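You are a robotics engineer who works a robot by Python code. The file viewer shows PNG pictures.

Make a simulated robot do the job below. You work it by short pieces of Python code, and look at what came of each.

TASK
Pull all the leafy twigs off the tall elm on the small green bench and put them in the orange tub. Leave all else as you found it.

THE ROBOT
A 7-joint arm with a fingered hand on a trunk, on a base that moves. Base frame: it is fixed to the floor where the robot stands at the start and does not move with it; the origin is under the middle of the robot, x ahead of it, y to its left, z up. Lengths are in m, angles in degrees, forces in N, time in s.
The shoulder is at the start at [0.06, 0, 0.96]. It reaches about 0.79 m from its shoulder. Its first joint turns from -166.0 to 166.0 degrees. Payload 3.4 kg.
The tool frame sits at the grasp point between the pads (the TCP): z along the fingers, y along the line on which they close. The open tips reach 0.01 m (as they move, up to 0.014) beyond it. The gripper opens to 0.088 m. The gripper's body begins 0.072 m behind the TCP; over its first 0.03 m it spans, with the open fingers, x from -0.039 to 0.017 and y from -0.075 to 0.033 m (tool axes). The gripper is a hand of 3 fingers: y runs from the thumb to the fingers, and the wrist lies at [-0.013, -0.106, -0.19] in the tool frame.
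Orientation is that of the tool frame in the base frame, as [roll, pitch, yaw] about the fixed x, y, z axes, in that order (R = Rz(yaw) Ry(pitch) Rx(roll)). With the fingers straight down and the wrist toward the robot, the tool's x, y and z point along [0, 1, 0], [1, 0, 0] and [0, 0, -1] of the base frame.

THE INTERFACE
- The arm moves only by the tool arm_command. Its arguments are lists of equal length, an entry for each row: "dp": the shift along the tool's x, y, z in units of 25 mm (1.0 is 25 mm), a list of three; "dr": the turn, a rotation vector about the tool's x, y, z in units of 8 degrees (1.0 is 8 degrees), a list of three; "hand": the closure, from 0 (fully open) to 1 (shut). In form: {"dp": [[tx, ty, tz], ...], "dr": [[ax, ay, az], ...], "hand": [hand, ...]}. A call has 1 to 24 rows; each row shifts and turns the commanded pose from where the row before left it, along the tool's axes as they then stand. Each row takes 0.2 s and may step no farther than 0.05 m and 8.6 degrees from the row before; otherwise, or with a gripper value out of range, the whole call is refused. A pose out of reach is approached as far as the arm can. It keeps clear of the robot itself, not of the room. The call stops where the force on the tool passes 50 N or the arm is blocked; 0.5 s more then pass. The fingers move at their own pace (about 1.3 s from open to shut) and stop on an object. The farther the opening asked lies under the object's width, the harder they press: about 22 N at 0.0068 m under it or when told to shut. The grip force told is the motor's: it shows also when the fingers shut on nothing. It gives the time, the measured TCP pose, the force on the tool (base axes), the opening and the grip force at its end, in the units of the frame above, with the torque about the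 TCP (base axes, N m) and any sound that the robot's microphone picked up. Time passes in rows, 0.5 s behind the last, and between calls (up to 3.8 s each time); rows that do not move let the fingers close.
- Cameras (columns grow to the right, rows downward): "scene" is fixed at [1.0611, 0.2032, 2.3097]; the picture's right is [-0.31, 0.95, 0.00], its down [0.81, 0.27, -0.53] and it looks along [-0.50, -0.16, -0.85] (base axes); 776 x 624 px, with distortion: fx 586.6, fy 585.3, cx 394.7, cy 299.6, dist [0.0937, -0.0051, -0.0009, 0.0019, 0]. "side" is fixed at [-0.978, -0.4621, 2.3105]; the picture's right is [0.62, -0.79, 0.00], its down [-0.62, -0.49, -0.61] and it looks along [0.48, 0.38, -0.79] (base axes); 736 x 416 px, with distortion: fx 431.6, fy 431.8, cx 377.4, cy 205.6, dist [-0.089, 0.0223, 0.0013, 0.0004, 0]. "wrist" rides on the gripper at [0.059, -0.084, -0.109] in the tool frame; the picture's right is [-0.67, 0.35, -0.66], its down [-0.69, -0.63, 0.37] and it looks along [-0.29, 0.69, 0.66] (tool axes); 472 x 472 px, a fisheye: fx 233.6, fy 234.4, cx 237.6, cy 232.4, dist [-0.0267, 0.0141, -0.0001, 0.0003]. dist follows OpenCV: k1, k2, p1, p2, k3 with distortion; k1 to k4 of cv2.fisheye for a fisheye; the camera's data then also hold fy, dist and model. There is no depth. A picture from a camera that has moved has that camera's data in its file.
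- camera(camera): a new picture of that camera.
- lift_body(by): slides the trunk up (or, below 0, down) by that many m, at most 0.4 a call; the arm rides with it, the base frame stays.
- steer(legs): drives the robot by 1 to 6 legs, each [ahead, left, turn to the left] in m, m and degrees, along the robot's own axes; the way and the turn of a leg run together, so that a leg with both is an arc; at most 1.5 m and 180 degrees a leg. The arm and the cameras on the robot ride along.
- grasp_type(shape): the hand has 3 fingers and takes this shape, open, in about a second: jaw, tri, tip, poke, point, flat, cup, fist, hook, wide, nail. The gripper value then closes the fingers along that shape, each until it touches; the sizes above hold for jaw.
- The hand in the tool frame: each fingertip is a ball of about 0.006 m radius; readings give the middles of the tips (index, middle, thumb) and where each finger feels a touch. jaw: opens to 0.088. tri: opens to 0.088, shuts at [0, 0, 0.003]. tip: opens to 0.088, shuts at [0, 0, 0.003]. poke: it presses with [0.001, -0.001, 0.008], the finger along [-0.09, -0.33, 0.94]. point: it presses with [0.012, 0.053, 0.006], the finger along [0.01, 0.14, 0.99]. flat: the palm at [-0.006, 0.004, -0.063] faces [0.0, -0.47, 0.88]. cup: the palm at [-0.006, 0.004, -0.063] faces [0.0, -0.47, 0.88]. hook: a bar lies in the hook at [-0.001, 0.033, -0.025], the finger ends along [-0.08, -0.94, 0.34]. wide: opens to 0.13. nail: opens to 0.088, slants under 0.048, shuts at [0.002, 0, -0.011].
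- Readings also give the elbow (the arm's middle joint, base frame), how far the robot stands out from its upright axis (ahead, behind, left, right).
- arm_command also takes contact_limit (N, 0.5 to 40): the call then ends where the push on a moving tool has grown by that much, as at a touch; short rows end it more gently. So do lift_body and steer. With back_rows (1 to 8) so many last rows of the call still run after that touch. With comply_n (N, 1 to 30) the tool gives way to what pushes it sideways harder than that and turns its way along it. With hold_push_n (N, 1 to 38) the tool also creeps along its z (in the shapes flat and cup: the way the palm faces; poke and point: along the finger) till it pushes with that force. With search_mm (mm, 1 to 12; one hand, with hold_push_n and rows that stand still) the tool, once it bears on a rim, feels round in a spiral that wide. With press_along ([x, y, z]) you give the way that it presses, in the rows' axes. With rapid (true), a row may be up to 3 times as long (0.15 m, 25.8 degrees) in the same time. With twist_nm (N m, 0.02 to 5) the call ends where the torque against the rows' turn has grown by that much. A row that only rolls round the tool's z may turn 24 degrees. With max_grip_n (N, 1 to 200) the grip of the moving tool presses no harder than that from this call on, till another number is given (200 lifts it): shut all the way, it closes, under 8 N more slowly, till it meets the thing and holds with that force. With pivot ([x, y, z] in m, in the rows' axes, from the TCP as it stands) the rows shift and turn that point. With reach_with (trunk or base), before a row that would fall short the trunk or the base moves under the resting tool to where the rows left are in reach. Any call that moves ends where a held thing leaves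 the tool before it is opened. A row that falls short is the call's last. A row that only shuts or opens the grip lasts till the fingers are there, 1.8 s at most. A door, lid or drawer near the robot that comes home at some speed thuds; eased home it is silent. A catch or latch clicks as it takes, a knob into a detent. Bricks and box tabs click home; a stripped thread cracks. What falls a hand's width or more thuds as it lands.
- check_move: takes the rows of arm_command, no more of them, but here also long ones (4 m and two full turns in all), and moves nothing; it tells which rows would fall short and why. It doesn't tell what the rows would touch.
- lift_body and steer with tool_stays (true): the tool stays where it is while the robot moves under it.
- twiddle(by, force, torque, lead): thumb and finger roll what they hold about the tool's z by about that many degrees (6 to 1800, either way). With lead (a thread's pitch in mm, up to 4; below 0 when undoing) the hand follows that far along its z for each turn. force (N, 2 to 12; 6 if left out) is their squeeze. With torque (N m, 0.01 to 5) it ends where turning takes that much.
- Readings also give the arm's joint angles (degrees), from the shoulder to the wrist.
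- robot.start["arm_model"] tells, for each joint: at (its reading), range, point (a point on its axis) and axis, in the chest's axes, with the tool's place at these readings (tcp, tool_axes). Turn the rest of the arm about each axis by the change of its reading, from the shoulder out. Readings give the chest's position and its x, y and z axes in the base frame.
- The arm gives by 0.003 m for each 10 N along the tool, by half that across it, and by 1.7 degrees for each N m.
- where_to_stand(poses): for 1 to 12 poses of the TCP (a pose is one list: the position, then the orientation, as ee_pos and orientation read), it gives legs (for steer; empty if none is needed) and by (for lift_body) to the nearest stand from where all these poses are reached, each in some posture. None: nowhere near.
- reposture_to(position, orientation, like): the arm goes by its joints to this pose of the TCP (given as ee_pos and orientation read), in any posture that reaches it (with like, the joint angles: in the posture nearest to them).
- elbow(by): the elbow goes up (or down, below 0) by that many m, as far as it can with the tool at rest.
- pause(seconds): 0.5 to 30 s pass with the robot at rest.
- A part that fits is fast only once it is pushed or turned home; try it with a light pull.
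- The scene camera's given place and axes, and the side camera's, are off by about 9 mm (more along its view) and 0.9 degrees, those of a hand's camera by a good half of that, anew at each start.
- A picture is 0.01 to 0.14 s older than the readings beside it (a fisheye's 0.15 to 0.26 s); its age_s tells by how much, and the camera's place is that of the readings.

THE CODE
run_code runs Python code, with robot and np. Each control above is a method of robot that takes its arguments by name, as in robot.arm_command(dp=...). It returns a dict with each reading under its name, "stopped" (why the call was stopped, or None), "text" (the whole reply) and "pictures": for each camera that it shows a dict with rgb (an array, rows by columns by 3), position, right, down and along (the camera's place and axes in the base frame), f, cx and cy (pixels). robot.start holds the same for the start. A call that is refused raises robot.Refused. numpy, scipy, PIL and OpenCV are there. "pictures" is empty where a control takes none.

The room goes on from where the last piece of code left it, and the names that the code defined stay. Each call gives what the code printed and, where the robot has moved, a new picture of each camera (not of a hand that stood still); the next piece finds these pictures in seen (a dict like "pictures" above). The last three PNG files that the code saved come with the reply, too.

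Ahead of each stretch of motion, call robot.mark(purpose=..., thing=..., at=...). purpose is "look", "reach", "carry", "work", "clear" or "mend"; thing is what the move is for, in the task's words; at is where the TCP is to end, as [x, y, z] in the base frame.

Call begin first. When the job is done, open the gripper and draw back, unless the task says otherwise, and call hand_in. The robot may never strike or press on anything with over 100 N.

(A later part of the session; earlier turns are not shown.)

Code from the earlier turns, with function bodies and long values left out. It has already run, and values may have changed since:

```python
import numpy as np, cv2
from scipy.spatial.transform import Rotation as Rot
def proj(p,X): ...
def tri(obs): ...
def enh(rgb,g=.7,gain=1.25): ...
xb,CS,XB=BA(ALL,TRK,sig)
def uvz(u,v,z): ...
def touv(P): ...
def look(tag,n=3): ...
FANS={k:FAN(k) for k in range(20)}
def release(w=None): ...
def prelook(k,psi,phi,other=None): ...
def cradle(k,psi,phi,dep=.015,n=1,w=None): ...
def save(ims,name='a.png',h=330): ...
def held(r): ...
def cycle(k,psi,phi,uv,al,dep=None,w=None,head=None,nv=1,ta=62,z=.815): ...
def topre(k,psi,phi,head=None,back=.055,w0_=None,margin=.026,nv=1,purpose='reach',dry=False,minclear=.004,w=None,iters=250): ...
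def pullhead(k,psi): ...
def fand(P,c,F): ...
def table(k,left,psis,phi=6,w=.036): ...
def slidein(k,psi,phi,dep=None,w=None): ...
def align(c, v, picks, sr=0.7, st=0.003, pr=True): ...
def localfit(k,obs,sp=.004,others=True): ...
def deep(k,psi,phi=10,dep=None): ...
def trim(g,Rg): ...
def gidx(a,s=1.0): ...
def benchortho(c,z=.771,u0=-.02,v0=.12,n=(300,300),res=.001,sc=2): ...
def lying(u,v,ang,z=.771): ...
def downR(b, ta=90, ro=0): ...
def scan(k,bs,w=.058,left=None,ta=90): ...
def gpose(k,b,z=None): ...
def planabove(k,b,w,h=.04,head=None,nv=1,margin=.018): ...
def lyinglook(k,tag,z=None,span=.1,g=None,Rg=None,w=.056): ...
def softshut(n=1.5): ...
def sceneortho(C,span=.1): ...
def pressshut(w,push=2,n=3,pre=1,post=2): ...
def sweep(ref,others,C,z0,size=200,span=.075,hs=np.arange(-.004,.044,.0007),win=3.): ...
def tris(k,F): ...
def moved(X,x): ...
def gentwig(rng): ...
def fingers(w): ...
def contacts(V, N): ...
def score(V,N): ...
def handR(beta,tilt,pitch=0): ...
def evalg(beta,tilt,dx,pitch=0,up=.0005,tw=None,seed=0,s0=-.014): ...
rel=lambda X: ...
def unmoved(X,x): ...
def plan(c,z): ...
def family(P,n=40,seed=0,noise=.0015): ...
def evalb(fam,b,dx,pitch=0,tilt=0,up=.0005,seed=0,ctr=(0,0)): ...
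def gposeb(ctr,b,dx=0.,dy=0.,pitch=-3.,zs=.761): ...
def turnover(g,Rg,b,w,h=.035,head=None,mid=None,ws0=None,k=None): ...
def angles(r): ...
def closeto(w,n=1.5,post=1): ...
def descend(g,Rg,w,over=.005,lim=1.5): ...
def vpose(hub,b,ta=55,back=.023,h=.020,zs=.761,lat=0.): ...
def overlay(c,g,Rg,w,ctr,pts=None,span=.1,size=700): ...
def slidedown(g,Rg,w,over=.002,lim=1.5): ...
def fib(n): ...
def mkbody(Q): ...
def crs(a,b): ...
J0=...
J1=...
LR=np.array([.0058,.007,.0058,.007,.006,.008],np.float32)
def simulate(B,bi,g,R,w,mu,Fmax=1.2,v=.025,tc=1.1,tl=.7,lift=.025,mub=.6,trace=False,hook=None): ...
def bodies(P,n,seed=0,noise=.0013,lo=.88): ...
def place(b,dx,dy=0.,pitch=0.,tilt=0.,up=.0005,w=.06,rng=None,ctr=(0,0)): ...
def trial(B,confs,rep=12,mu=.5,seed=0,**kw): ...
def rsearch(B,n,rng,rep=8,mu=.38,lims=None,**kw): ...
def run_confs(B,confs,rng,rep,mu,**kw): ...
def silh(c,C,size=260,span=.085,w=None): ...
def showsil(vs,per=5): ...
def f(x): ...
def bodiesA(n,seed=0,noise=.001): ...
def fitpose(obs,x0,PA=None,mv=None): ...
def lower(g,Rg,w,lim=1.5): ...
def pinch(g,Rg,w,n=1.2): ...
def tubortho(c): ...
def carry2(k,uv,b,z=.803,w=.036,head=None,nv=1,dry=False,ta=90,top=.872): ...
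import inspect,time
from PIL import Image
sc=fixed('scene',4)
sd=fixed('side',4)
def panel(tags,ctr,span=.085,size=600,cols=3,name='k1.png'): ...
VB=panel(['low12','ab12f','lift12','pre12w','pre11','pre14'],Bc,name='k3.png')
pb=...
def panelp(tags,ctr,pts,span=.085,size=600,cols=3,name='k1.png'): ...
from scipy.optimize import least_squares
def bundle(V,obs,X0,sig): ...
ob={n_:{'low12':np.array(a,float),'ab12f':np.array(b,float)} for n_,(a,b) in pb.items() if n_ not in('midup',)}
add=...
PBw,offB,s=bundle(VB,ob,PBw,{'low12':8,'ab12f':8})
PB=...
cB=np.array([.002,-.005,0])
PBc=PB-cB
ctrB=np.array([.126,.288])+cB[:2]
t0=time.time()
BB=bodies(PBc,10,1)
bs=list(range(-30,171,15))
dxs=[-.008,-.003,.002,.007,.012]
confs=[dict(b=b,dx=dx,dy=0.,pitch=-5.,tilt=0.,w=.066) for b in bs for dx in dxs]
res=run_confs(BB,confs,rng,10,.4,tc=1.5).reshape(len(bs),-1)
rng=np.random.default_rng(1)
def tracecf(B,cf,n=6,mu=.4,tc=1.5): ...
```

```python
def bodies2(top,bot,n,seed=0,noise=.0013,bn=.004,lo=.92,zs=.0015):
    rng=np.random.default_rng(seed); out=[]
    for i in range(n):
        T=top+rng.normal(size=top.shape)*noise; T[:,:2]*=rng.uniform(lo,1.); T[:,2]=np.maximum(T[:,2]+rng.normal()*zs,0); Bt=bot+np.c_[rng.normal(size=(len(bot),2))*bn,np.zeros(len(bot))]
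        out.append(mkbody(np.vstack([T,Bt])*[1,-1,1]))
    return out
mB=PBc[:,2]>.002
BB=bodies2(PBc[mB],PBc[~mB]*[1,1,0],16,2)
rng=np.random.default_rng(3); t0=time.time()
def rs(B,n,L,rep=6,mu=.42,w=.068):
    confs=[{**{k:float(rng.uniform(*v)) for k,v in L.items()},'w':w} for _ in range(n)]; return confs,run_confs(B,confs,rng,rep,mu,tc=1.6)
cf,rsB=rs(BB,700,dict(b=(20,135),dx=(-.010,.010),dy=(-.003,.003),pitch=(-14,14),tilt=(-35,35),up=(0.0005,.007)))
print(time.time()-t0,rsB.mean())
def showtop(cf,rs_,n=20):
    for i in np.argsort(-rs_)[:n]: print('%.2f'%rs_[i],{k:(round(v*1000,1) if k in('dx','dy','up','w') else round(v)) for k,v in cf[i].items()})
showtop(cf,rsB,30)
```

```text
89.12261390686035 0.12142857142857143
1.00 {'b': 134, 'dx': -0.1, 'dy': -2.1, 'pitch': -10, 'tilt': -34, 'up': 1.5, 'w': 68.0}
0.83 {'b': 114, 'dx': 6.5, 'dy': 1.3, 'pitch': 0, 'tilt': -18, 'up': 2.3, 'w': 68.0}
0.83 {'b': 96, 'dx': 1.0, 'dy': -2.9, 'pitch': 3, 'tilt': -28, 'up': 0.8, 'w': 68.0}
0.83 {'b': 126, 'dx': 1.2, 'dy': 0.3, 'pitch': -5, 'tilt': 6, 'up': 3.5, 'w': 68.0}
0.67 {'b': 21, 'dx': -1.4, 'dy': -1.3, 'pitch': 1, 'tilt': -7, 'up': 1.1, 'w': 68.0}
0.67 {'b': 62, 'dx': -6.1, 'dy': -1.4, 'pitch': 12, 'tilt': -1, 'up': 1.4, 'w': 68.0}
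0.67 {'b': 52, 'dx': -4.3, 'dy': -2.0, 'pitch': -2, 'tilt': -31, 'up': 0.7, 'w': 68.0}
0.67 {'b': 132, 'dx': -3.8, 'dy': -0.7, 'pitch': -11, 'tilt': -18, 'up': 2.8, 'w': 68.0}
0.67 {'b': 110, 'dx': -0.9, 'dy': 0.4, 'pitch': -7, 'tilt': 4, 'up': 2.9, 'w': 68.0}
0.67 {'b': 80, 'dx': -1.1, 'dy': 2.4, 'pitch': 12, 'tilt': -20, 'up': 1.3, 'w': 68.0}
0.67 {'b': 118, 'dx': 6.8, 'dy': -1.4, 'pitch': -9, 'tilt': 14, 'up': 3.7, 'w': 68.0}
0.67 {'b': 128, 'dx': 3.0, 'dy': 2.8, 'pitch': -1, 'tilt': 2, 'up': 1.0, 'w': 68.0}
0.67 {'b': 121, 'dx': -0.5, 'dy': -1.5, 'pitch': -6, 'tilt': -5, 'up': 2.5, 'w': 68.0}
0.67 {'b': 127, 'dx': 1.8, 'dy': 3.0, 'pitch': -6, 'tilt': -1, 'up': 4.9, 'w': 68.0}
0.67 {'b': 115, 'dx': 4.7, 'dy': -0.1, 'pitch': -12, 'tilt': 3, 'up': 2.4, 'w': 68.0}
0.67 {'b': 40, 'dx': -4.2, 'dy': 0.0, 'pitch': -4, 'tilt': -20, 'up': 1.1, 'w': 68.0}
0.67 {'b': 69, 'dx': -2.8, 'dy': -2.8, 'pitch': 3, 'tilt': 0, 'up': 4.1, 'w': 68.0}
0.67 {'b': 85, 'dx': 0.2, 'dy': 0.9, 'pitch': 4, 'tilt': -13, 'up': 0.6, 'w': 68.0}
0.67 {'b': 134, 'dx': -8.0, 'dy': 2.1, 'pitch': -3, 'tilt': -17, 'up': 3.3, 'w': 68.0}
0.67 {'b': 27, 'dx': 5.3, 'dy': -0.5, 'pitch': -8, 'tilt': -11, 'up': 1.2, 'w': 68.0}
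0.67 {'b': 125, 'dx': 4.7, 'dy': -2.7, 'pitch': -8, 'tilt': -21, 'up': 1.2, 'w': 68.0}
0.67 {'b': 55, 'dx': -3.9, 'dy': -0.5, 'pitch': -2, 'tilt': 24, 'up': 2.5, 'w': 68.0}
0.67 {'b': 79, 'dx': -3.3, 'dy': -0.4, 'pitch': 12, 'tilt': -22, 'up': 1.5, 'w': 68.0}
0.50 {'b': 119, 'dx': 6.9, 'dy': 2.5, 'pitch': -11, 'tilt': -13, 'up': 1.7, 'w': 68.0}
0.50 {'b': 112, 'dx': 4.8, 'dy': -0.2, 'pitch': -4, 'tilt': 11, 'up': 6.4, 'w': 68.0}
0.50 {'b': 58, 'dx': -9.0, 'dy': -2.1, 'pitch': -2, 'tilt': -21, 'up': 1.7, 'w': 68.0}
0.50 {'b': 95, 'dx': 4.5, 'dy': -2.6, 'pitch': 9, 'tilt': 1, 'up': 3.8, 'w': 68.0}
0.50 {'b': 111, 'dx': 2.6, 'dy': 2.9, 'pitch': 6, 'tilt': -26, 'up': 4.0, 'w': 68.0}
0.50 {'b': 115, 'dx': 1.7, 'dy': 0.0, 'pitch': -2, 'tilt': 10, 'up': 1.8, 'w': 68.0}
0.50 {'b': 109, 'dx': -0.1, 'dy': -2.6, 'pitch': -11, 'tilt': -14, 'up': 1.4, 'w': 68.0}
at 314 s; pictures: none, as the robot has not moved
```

```python
Cc=uvz(.038,.275,.770); Dc=uvz(.043,.177,.772)
VC=panel(['low12','ab12f','pre12v','slip12c','pre12w','pre11','pre3','after0','pre7'],Cc,name='k5.png')
VD=panel(['low12','ab12f','slip12c','pre12w','pre11','pre3','after0','pre2','pre7'],Dc,name='k6.png')
```

```text
at 314 s; pictures: k5.png, k6.png
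```

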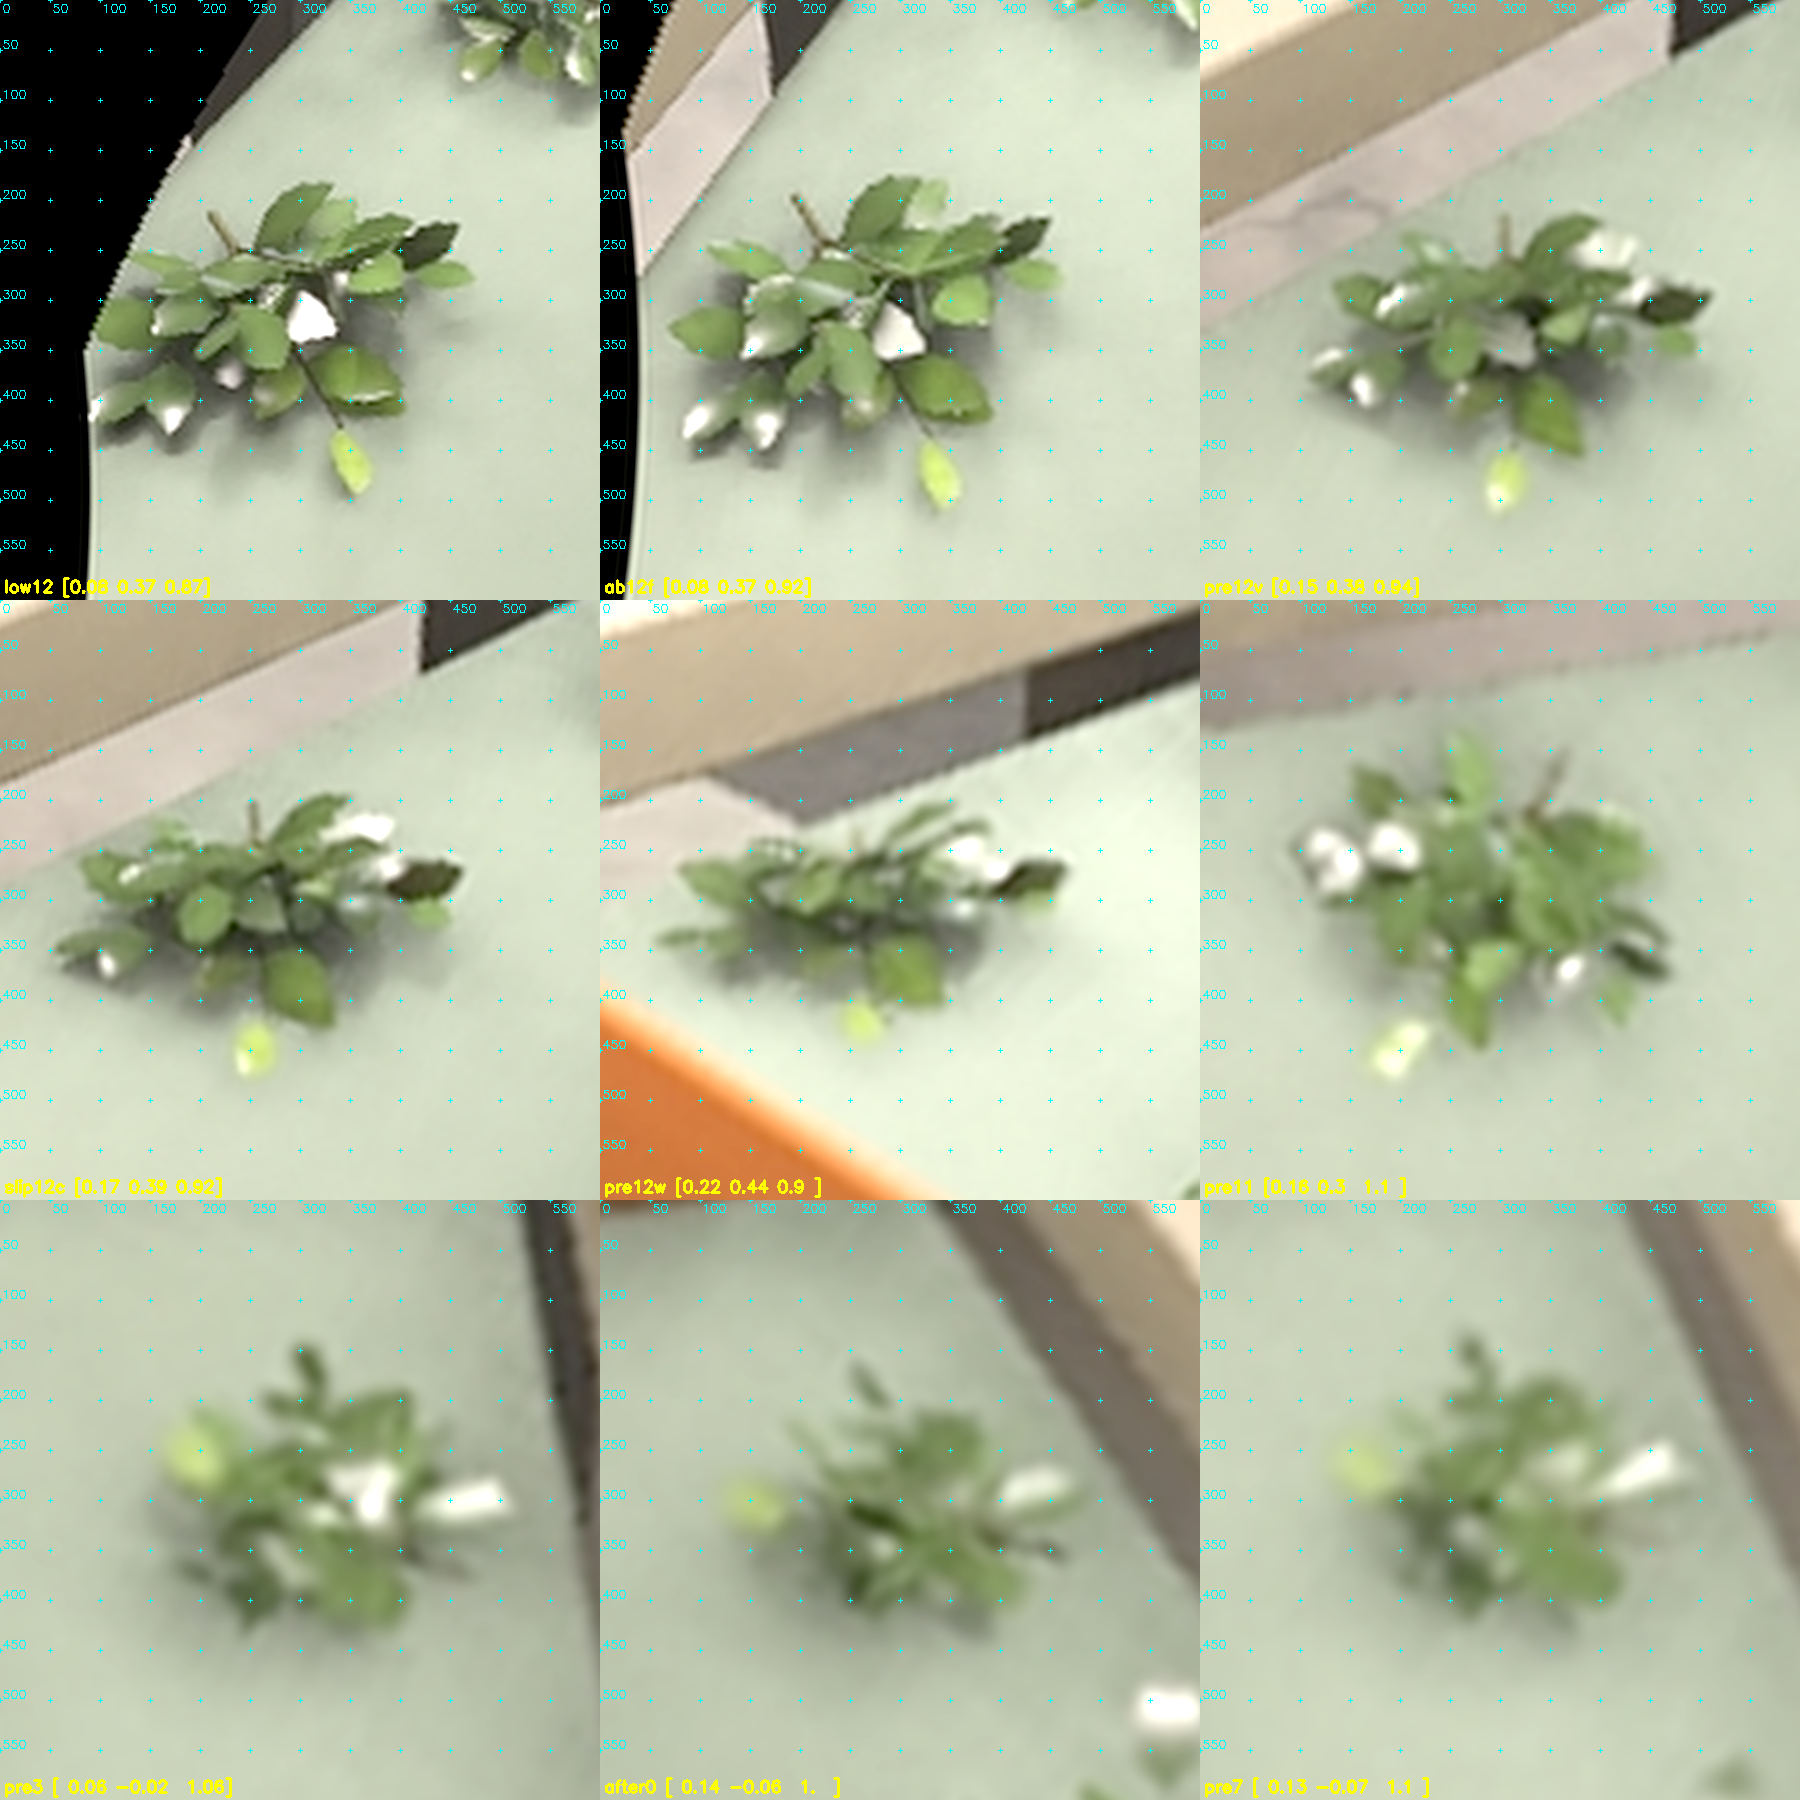

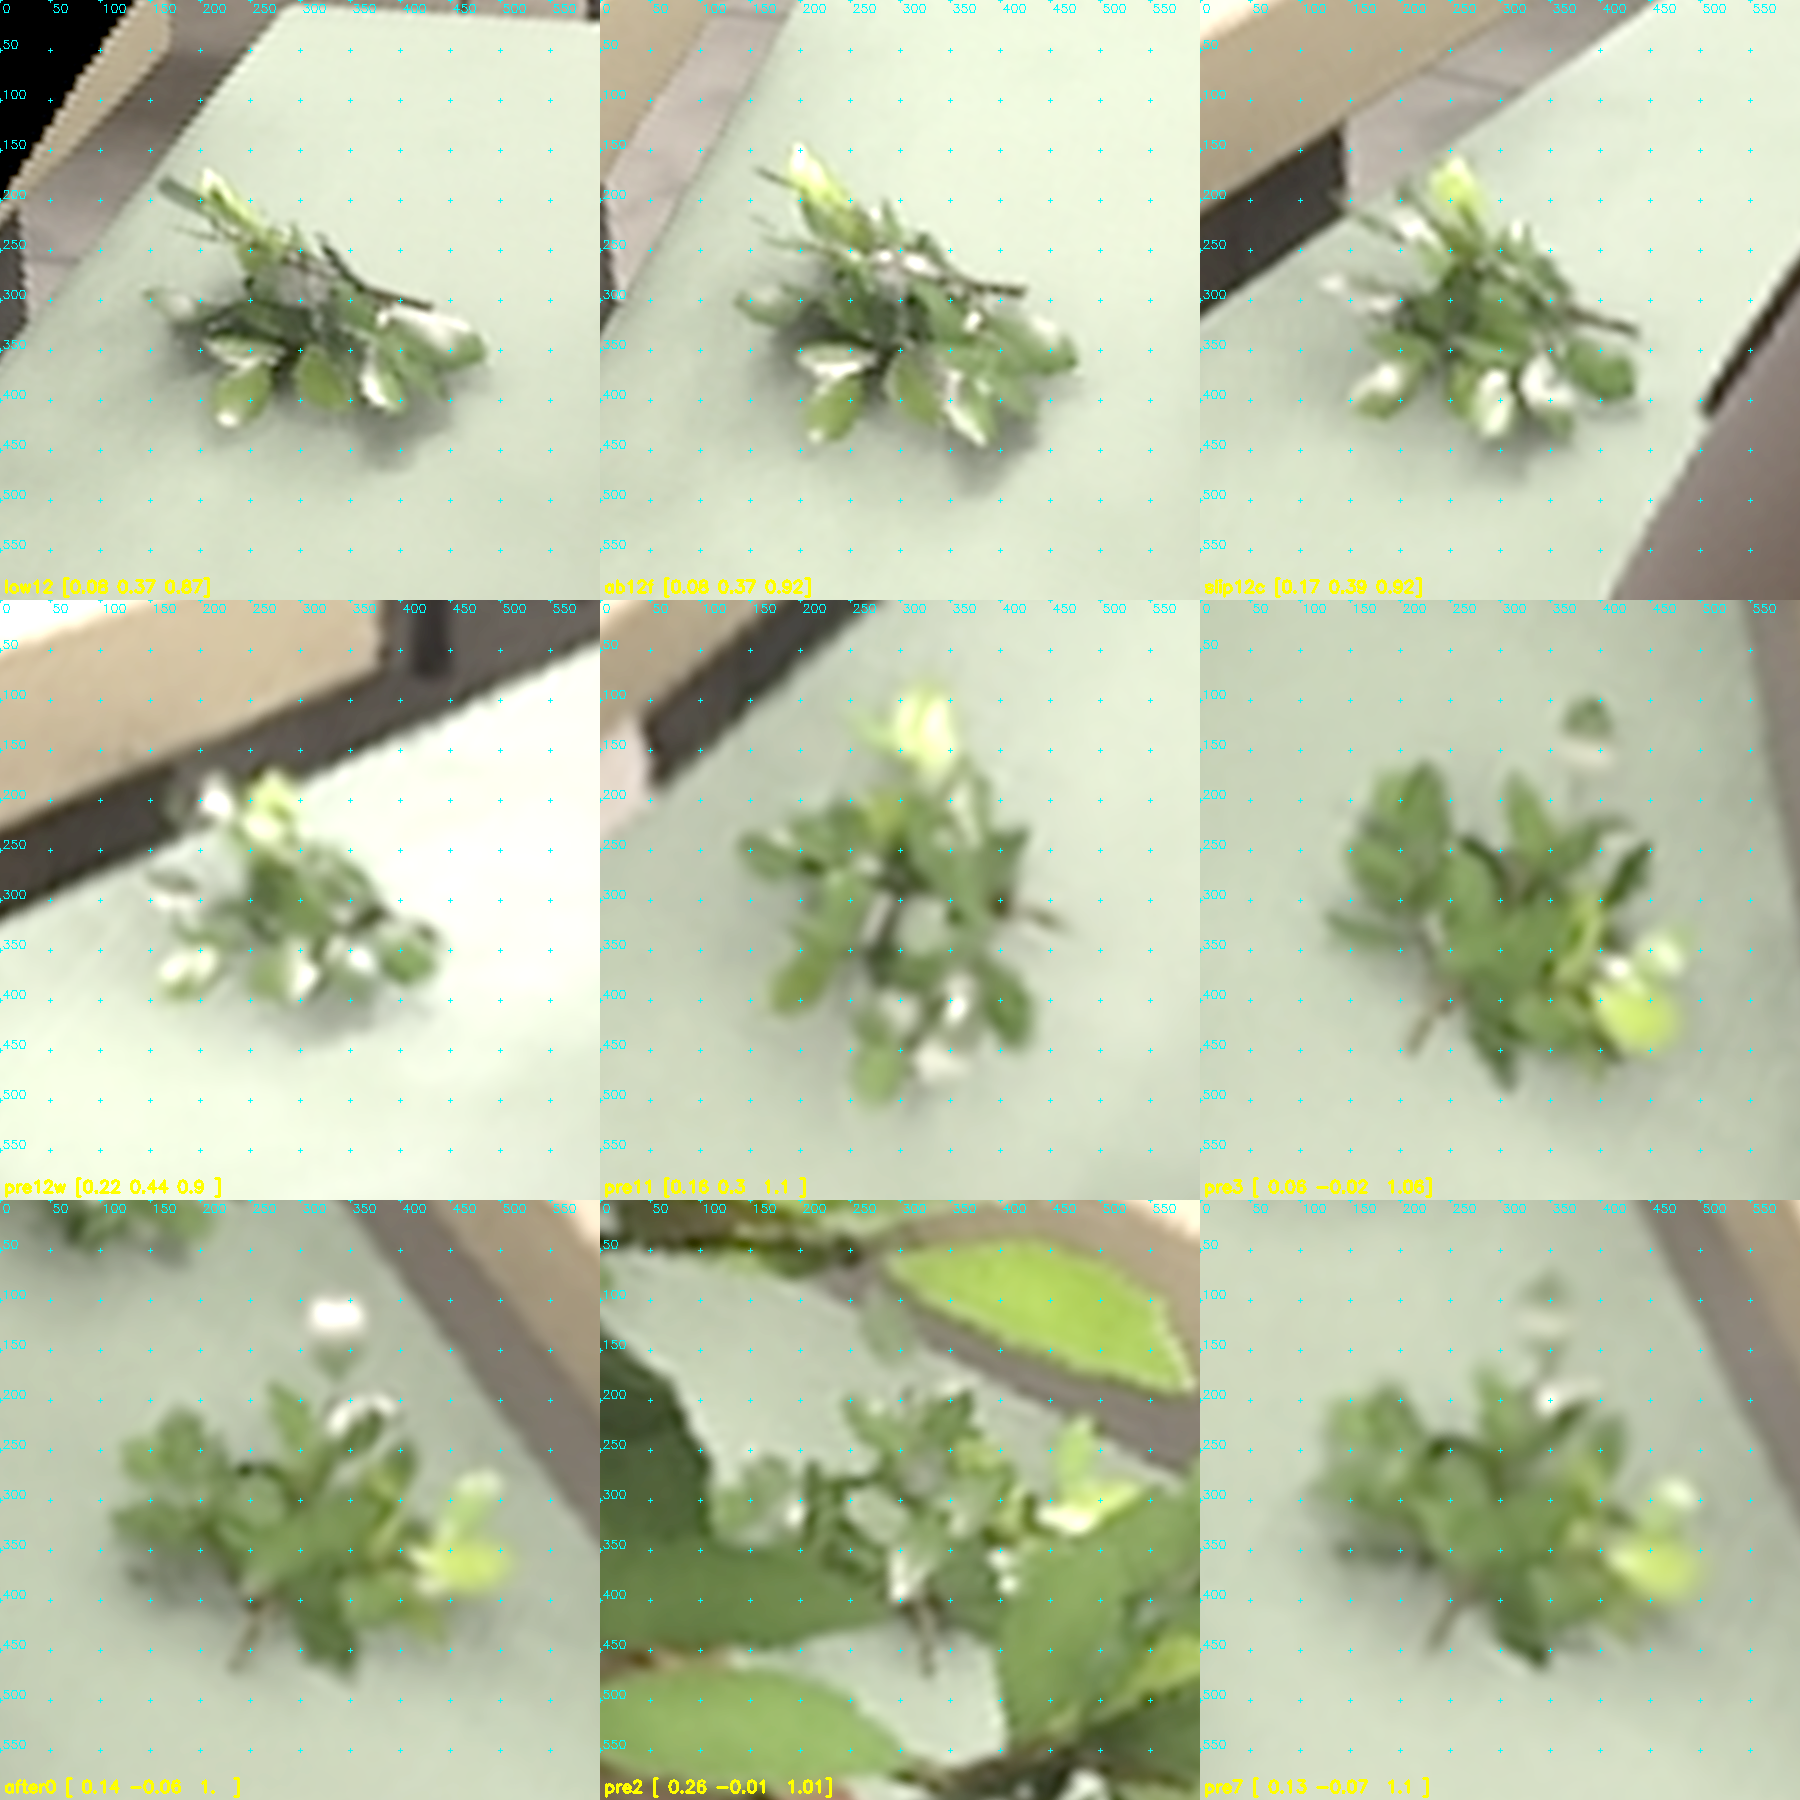

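```python
oC={'low12':dict(stalk=(212,212),hub=(237,250),tip=(358,493),big=(404,410),lowL1=(88,420),lowL2=(168,433),leftbig=(90,325,12),leftlight=(128,255,10),topdark=(332,185),toplight=(355,203),dark=(457,224),lightR=(472,277),lowmid=(258,415),midbig=(275,368)),
'ab12f':dict(stalk=(193,196),hub=(222,245),tip=(343,508),big=(391,420),lowL1=(86,440),lowL2=(163,447),leftbig=(70,328),leftlight=(108,246),topdark=(322,178),toplight=(347,182),dark=(449,219),lightR=(459,279),lowmid=(250,425),midbig=(262,397)),
'pre12v':dict(stalk=(304,216),hub=(304,258),tip=(300,513),big=(382,456),lowL1=(108,372),lowL2=(165,405),leftbig=(133,285),leftlight=(205,233),topdark=(398,219),toplight=(437,245),dark=(512,293),lightR=(497,350),lowmid=(255,412),midbig=(258,378)),
'slip12c':dict(stalk=(254,201),hub=(255,240),tip=(250,478),big=(332,425),lowL1=(54,347),lowL2=(110,378),leftbig=(82,258),leftlight=(152,217),topdark=(348,196),toplight=(393,222),dark=(462,265),lightR=(448,320),lowmid=(207,390),midbig=(195,340)),
'pre12w':dict(stalk=(257,228),tip=(262,440),big=(342,402),lowL1=(55,340),leftbig=(80,265),topdark=(358,205),toplight=(390,222),dark=(468,263),lightR=(452,305)),
'pre11':dict(stalk=(365,150),hub=(337,210),tip=(180,475),big=(281,447),lowL1=(95,250,12),leftbig=(153,167),leftlight=(262,130),dark=(468,377),lightR=(418,422),topdark=(442,235,15),toplight=(445,275,15)),
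'pre3':dict(stalk=(472,378,10),tip=(170,235,15),lowL1=(302,145,10),leftbig=(412,193,10),leftlight=(510,295,10),dark=(247,430,10),lightR=(180,365,10),topdark=(400,420,15))}
oD={'low12':dict(stalk=(431,305),hub=(370,290),uptip=(207,170),up2=(160,183),lowL=(143,293),low1=(222,425),low1b=(210,343),lowmid=(325,408),white=(392,412),big=(485,352),big2=(440,392),up3=(175,230)),
'ab12f':dict(stalk=(425,291),hub=(370,288),uptip=(197,145),up2=(157,172),lowL=(135,301),low1=(212,442),low1b=(200,355),lowmid=(335,428),white=(385,443),big=(477,362),big2=(432,413),up3=(157,240)),
'slip12c':dict(stalk=(438,331),hub=(378,313),uptip=(255,157),up2=(200,180,12),up3=(157,210,12),lowL=(120,283),low1=(155,415),lowmid=(270,428,10),white=(290,437),big=(433,390),big2=(365,440)),
'pre12w':dict(stalk=(440,338),uptip=(270,172),up2=(212,178,12),up3=(172,200,12),lowL=(145,275),low1=(158,392),white=(295,398),big=(435,372)),
'pre11':dict(stalk=(467,330),hub=(403,305),uptip=(325,88),up2=(260,125,12),lowL=(140,245,12),low1=(175,410),white=(272,508),big2=(345,478,10),big=(425,448),rear=(425,228)),
'pre3':dict(stalk=(210,455),hub=(252,400),uptip=(468,442,10),up2=(480,340,10),low1=(388,100,15),lowmid=(315,172,15),white=(225,163,10),big=(128,318,10),rear=(312,490),rear2=(405,470,12)),
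'after0':dict(stalk=(233,470),hub=(262,405),uptip=(505,375,10),up2=(492,275,10),low1=(335,95,15),lowmid=(280,188,15),white=(185,210,10),big=(110,325,10),rear=(348,478),rear2=(440,435,12))}
def fitall(V,o,ctr,c2):
    ob={}
    for t_,d in o.items():
        for n_,uv in d.items(): ob.setdefault(n_,{})[t_]=np.array(uv,float)
    V={k:V[k] for k in o}; X0={n_:tri([(V[t_],uv[:2]) for t_,uv in ob[n_].items()])[0] for n_ in ob}
    X,off,s=bundle(V,ob,X0,{'low12':10,'ab12f':10})
    for n_,x in X.items(): print(n_,((touv(x)-c2)*1000).round(1),{t_:(proj(V[t_],x)[0]+off[t_]-uv[:2]).round().astype(int).tolist() for t_,uv in ob[n_].items() if np.abs(proj(V[t_],x)[0]+off[t_]-uv[:2]).max()>9})
    print({k:v.round().tolist() for k,v in off.items()}); return X
PCw=fitall(VC,oC,Cc,np.array([.038,.275,.761])); PDw=fitall(VD,oD,Dc,np.array([.043,.177,.761]))
```

```text
stalk [-22.6 -12.2   7.5] {}
hub [-14.7  -5.8   7.6] {}
tip [18.1 23.6  2.7] {}
big [18.   8.8  2.7] {}
lowL1 [-15.4  31.1   7.9] {'pre11': [-13, 1], 'pre3': [92, 23]}
lowL2 [-7.4 26.9  5. ] {}
leftbig [-24.2  19.2  11.9] {'pre3': [50, 6]}
leftlight [-29.1   2.2   8.1] {}
topdark [ -5.4 -17.2  15.1] {'ab12f': [-10, -1], 'pre11': [-13, 0], 'pre3': [-44, -51]}
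toplight [ -0.5 -19.   12.9] {}
dark [ 14.7 -19.3  12.9] {'pre3': [-38, -30]}
lightR [ 20.  -10.7  11.5] {'pre3': [-12, -2]}
lowmid [ 0.7 17.2  2.4] {}
midbig [ 4.8 20.4 16.4] {}
{'low12': [9.0, -3.0], 'ab12f': [-4.0, 0.0], 'pre12v': [43.0, 22.0], 'slip12c': [-8.0, -3.0], 'pre12w': [-2.0, -5.0], 'pre11': [16.0, 8.0], 'pre3': [7.0, 14.0]}
stalk [ 16.4 -18.    1.5] {'pre12w': [11, 1]}
hub [  9.2 -12.1   5.8] {}
uptip [-20.2 -26.7  17.3] {'pre3': [13, -12], 'after0': [5, -24]}
up2 [-23.2 -14.1  19.9] {'pre11': [-8, -11], 'pre3': [12, -1]}
lowL [-21.    7.6  12.1] {'pre11': [19, 1]}
low1 [-6.1 22.9  2.6] {'pre11': [-15, 0], 'pre3': [-47, 103], 'after0': [-61, 150]}
low1b [-10.4  12.    8.1] {}
lowmid [ 9.  24.2  7.8] {'ab12f': [-11, 3], 'slip12c': [-25, -8], 'pre3': [-76, 10], 'after0': [-105, 50]}
white [17.1 25.4  8.5] {'pre3': [-41, 14], 'after0': [-64, 32]}
big [26.5  3.5  6.6] {'after0': [1, 36]}
big2 [21.8 14.   4.7] {'slip12c': [2, -10]}
up3 [-17.5   4.4  21.5] {'slip12c': [-1, 10]}
rear [  2.1 -25.1   1.1] {}
rear2 [-11.1 -24.5   3.4] {}
{'low12': [0.0, -7.0], 'ab12f': [-7.0, -3.0], 'slip12c': [-21.0, 2.0], 'pre12w': [-12.0, -7.0], 'pre11': [2.0, 5.0], 'pre3': [13.0, 1.0], 'after0': [-5.0, 5.0]}
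at 314 s; pictures: none, as the robot has not moved
```

```python
_=panelp(['low12','ab12f','slip12c','pre12w','pre11','pre3','after0','pre2',sc],Dc,PDw,span=.1,name='k7.png')
```

```text
at 314 s; pictures: k7.png
```

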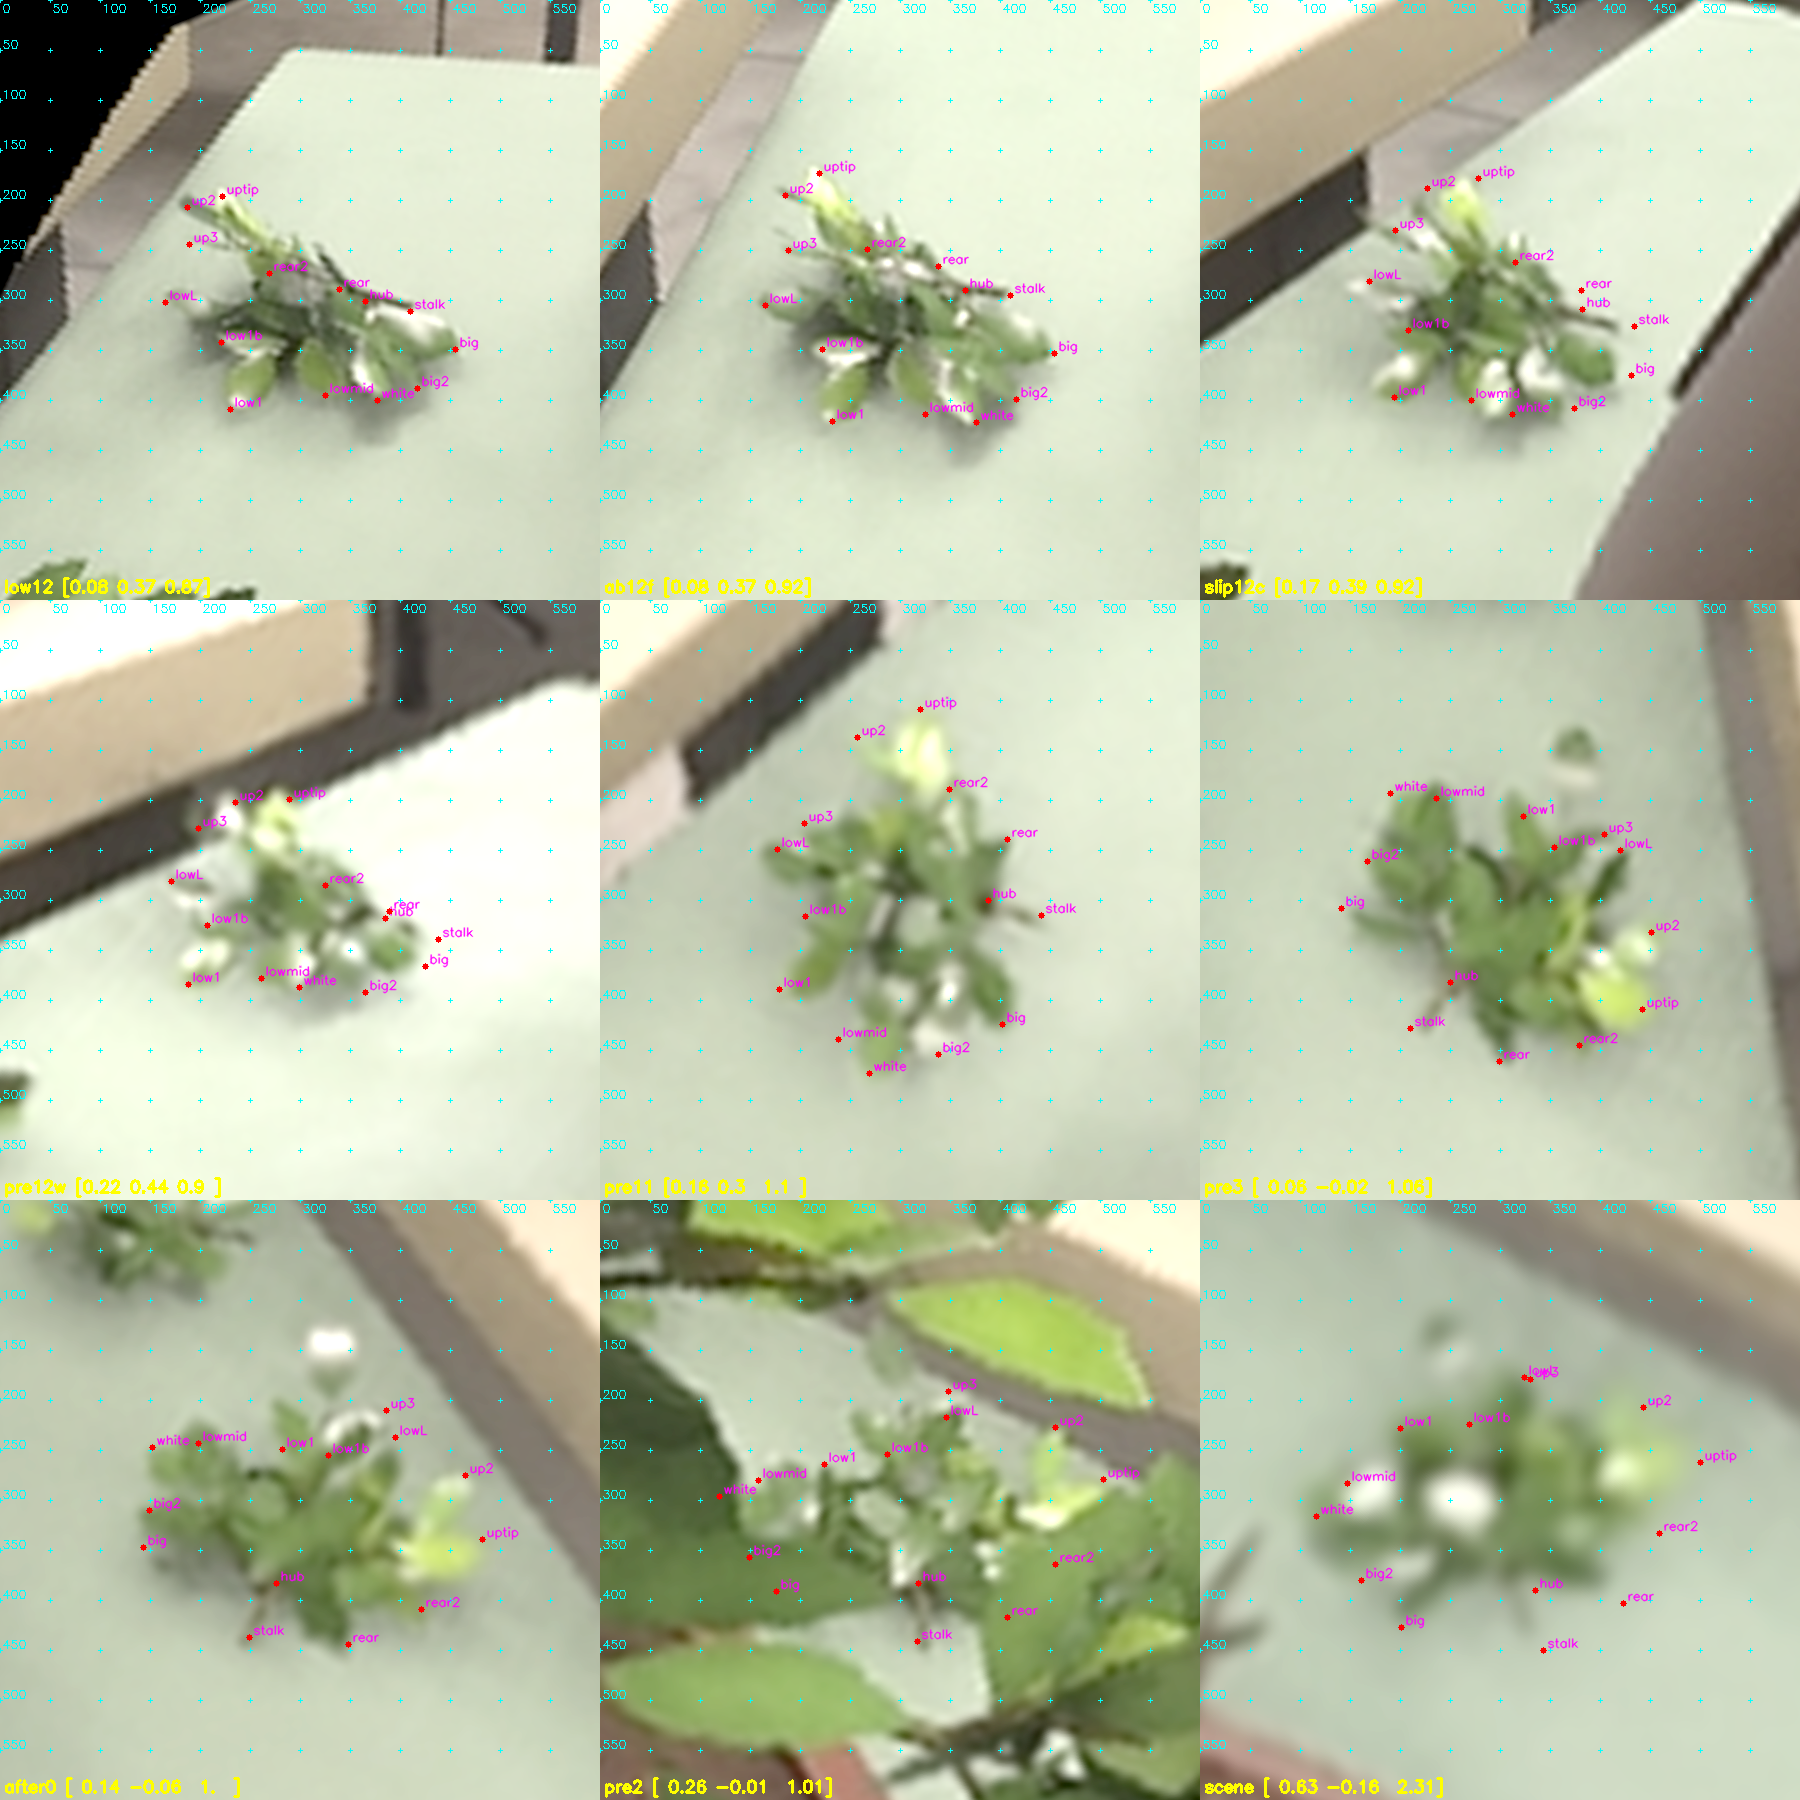

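```python
oD['pre3'].update(lowL=(388,100,10),low1=(315,172,10)); oD['after0'].update(lowL=(335,95,10),low1=(280,188,10)); oD['pre3'].pop('lowmid'); oD['after0'].pop('lowmid')
oD['pre3']['white']=(215,163,12); oD['after0']['white']=(175,210,12)
oD['pre2']=dict(stalk=(330,478),lowL=(275,90,10),uptip=(535,290,15),up2=(480,218,10),low1=(245,200,15))
PDw=fitall(VD,oD,Dc,np.array([.043,.177,.761]))
```

```text
stalk [ 15.7 -18.7   0.7] {'pre12w': [13, 4], 'pre11': [5, -11]}
hub [  8.5 -12.6   5. ] {}
uptip [-20.7 -26.8  17. ] {'pre3': [7, -17], 'after0': [2, -29], 'pre2': [9, -13]}
up2 [-23.7 -14.4  19.4] {'pre11': [-6, -13]}
lowL [-15.8  19.8  19.9] {'ab12f': [12, 12], 'slip12c': [-11, -5], 'pre12w': [-29, -22], 'pre11': [-16, 53], 'pre3': [14, 39], 'after0': [0, 49], 'pre2': [-4, 55]}
low1 [-5.9 24.2  3.5] {'pre11': [-17, 4], 'pre3': [15, 15], 'after0': [-18, 42], 'pre2': [-39, 52]}
low1b [-10.6  12.2   8. ] {}
lowmid [ 8.3 18.2  3.2] {'low12': [10, 2]}
white [16.8 25.5  8.4] {'pre3': [-39, 8], 'after0': [-59, 27]}
big [26.   3.5  6.3] {'pre3': [-7, -12], 'after0': [-2, 30]}
big2 [21.7 14.6  4.9] {'slip12c': [2, -10], 'pre11': [2, 9]}
up3 [-17.5   5.1  21.7] {'slip12c': [0, 10]}
rear [  1.  -25.3  -0.4] {}
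rear2 [-12.3 -24.4   1.6] {}
{'low12': [1.0, -8.0], 'ab12f': [-5.0, -4.0], 'slip12c': [-17.0, 2.0], 'pre12w': [-8.0, -7.0], 'pre11': [6.0, 4.0], 'pre3': [4.0, -4.0], 'after0': [-12.0, -1.0], 'pre2': [2.0, 1.0]}
at 314 s; pictures: none, as the robot has not moved
```

```python
for t_ in ('pre11','pre12w'): oD[t_].pop('lowL',None)
_=fitall(VD,{k:{n_:v for n_,v in d.items() if n_ in('stalk','hub','lowL','uptip','big','up2')} for k,d in oD.items()},Dc,np.array([.043,.177,.761]))
topC=np.array([(-22.6,-12,7),(-29,2,8),(-24,19,12),(-15,31,7),(-7,27,5),(18,23.5,2),(18,9,2),(20,-11,11),(15,-19,13),(-.5,-19,13),(-5,-17,15),(5,20,16),(0,0,17),(12,2,16),(-14,17,15)])*1e-3
botC=np.array([(-10,-5,0),(14,10,0),(-8,20,0),(2,17,0)])*1e-3; cC=np.array([-.003,.004,0]); ctrC=np.array([.038,.275])+cC[:2]
topD=np.array([(16,-19,1),(26,3.5,6),(22,14,5),(17,25,9),(-6,24,3),(-16,26,23),(-21,7.6,12),(-24,-14,19),(-21,-27,17),(-12,-24,2),(-17.5,5,21),(2,2,16),(10,14,15)])*1e-3
botD=np.array([(1,-23,0),(12,-14,0),(-4,19,0),(10,16,0)])*1e-3; cD=np.array([-.001,0,0]); ctrD=np.array([.043,.177])+cD[:2]
BC=bodies2(topC-cC,botC-cC,12,4,bn=.003); BD=bodies2(topD-cD,botD-cD,12,5,bn=.003)
bs=list(range(-180,180,15)); dxs=[-.012,-.006,0,.006,.012]
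confs=[dict(b=b,dx=dx,dy=0.,pitch=-3.,tilt=0.,w=.07) for b in bs for dx in dxs]
rC=run_confs(BC,confs,rng,10,.42,tc=1.6).reshape(len(bs),-1); rD=run_confs(BD,confs,rng,10,.42,tc=1.6).reshape(len(bs),-1); rB=run_confs(BB,confs,rng,10,.42,tc=1.6).reshape(len(bs),-1)
for b,x,y,z in zip(bs,rB,rC,rD): print('%4d'%b,' B',x,' C',y,' D',z)
```

```text
stalk [ 15.7 -18.5   1.3] {}
hub [  8.4 -12.6   5.7] {}
uptip [-20.8 -27.3  17.1] {'after0': [3, -22], 'pre2': [13, -7]}
up2 [-23.6 -14.2  20. ] {'pre11': [-10, -6]}
lowL [-15.6  24.   23.5] {'low12': [-2, -16], 'ab12f': [4, 10], 'slip12c': [-28, -12], 'pre3': [11, 6], 'after0': [-12, 20], 'pre2': [-26, 30]}
big [26.   2.8  6.3] {'after0': [-1, 40]}
{'low12': [1.0, -6.0], 'ab12f': [-4.0, -3.0], 'slip12c': [-16.0, 4.0], 'pre12w': [-16.0, -7.0], 'pre11': [2.0, 13.0], 'pre3': [4.0, 1.0], 'after0': [-12.0, 4.0], 'pre2': [3.0, 7.0]}
-180  B [0.  0.3 0.6 0.  0. ]  C [0.  0.2 0.3 0.2 0. ]  D [0.1 0.5 0.5 0.7 0.2]
-165  B [0.  0.3 0.9 0.7 0.1]  C [0. 0. 0. 0. 0.]  D [0.  0.5 0.5 0.5 0.1]
-150  B [0.  0.  0.  0.5 0.1]  C [0.  0.2 0.1 0.  0. ]  D [0.  0.2 0.8 0.5 0.4]
-135  B [0.  0.3 0.4 0.1 0.2]  C [0.  0.  0.3 0.1 0. ]  D [0.  0.  0.2 0.3 0. ]
-120  B [0.1 0.1 0.4 0.4 0.3]  C [0.  0.4 0.4 0.2 0. ]  D [0.1 0.1 0.3 0.1 0. ]
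-105  B [0.  0.  0.3 0.1 0. ]  C [0.  0.3 0.3 0.3 0. ]  D [0.3 0.4 0.3 0.1 0. ]
 -90  B [0.  0.1 0.3 0.  0. ]  C [0.  0.1 0.4 0.3 0.1]  D [0.1 0.3 0.3 0.2 0. ]
 -75  B [0.  0.  0.6 0.3 0. ]  C [0.  0.  0.4 0.4 0.1]  D [0.2 0.5 0.2 0.1 0. ]
 -60  B [0.  0.6 0.9 0.7 0.2]  C [0.  0.  0.2 0.2 0. ]  D [0.1 0.1 0.2 0.  0.1]
 -45  B [0.1 0.4 0.8 0.5 0.4]  C [0.  0.  0.4 0.4 0. ]  D [0.  0.1 0.3 0.6 0.1]
 -30  B [0.3 0.7 0.6 0.6 0.1]  C [0.  0.2 0.5 0.1 0. ]  D [0.  0.6 0.8 0.4 0. ]
 -15  B [0.1 0.6 0.6 0.4 0.3]  C [0.1 0.3 0.4 0.4 0. ]  D [0.1 0.5 0.9 1.  0.2]
   0  B [0.  0.2 0.5 0.5 0.2]  C [0.  0.1 0.5 0.  0. ]  D [0.3 0.7 0.8 0.7 0.3]
  15  B [0.  0.2 0.5 0.2 0. ]  C [0.  0.  0.1 0.1 0. ]  D [0.1 0.7 0.6 0.1 0.1]
  30  B [0.  0.1 0.4 0.3 0.1]  C [0. 0. 0. 0. 0.]  D [0.1 0.4 0.2 0.1 0. ]
  45  B [0.1 0.1 0.2 0.2 0. ]  C [0.  0.  0.  0.2 0. ]  D [0.  0.3 0.2 0.2 0.1]
  60  B [0.  0.4 0.1 0.1 0. ]  C [0.  0.1 0.1 0.4 0.1]  D [0.  0.  0.5 0.7 0.3]
  75  B [0.  0.3 0.3 0.1 0. ]  C [0.  0.1 0.3 0.4 0.2]  D [0.  0.  0.2 0.5 0.7]
  90  B [0.  0.  0.1 0.1 0.1]  C [0.  0.2 0.3 0.1 0.1]  D [0.  0.  0.2 0.4 0.5]
 105  B [0.  0.  0.3 0.1 0. ]  C [0.  0.  0.2 0.1 0. ]  D [0.  0.1 0.3 0.2 0.2]
 120  B [0.  0.  0.4 0.1 0. ]  C [0.  0.  0.4 0.  0. ]  D [0.  0.1 0.1 0.2 0.1]
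 135  B [0.  0.4 0.7 0.3 0. ]  C [0.  0.1 0.4 0.1 0.1]  D [0.1 0.2 0.5 0.3 0.2]
 150  B [0.1 1.  0.9 0.4 0.1]  C [0.  0.1 0.6 0.3 0.1]  D [0.3 0.5 0.7 0.6 0.2]
 165  B [0.2 0.7 0.6 0.2 0.1]  C [0.  0.  0.4 0.2 0. ]  D [0.2 0.4 0.8 0.8 0.3]
at 314 s; pictures: none, as the robot has not moved
```

```python
Image.fromarray(cv2.resize(enh(sc['rgb'],.75,1.2),None,fx=2,fy=2,interpolation=cv2.INTER_CUBIC)).save('k1.png')
Image.fromarray(cv2.resize(enh(sd['rgb'],.75,1.2),None,fx=2.4,fy=2.4,interpolation=cv2.INTER_CUBIC)).save('k2.png')
cw=look('rel12',2); Image.fromarray(cv2.resize(enh(cw['rgb'],.7,1.25),None,fx=2,fy=2,interpolation=cv2.INTER_CUBIC)).save('k3.png')
print([c.get('tag') for c in CS])
```

```text
['start', 'o135hi', 'o135', 'o108', 'o82', 'o55', 'o30', None, None, 'stand', 'pre12', 'at12', 'shut12', 'after12', 'shutempty', 'pre19', 'at19', 'shut19', 'after19', 'pre6', 'at6', 'after6', 'pre1', 'at1', 'shut1', 'after1', 'pre4', 'at4', 'pre9', 'pre13', 'after13', 'pre14', 'pre8', 'pre11', 'pre18', 'pre15', 'pre10', 'pre2', 'pre17', 'pre3', 'pre0', 'after0', 'pre5', 'pre7', 'rel7', 'ab12', 'slip12', 'ab12b', 'hold12', 'ab12c', 'ab12d', 'at12n', 'lift12', 'ab12e', 'low12', 'ab12f', 'ab12f2', 'ab12g', 'slip12b', 'pre12v', 'slip12c', 'pre12w', 'rel12']
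at 314 s; pictures: k1.png, k2.png, k3.png
```

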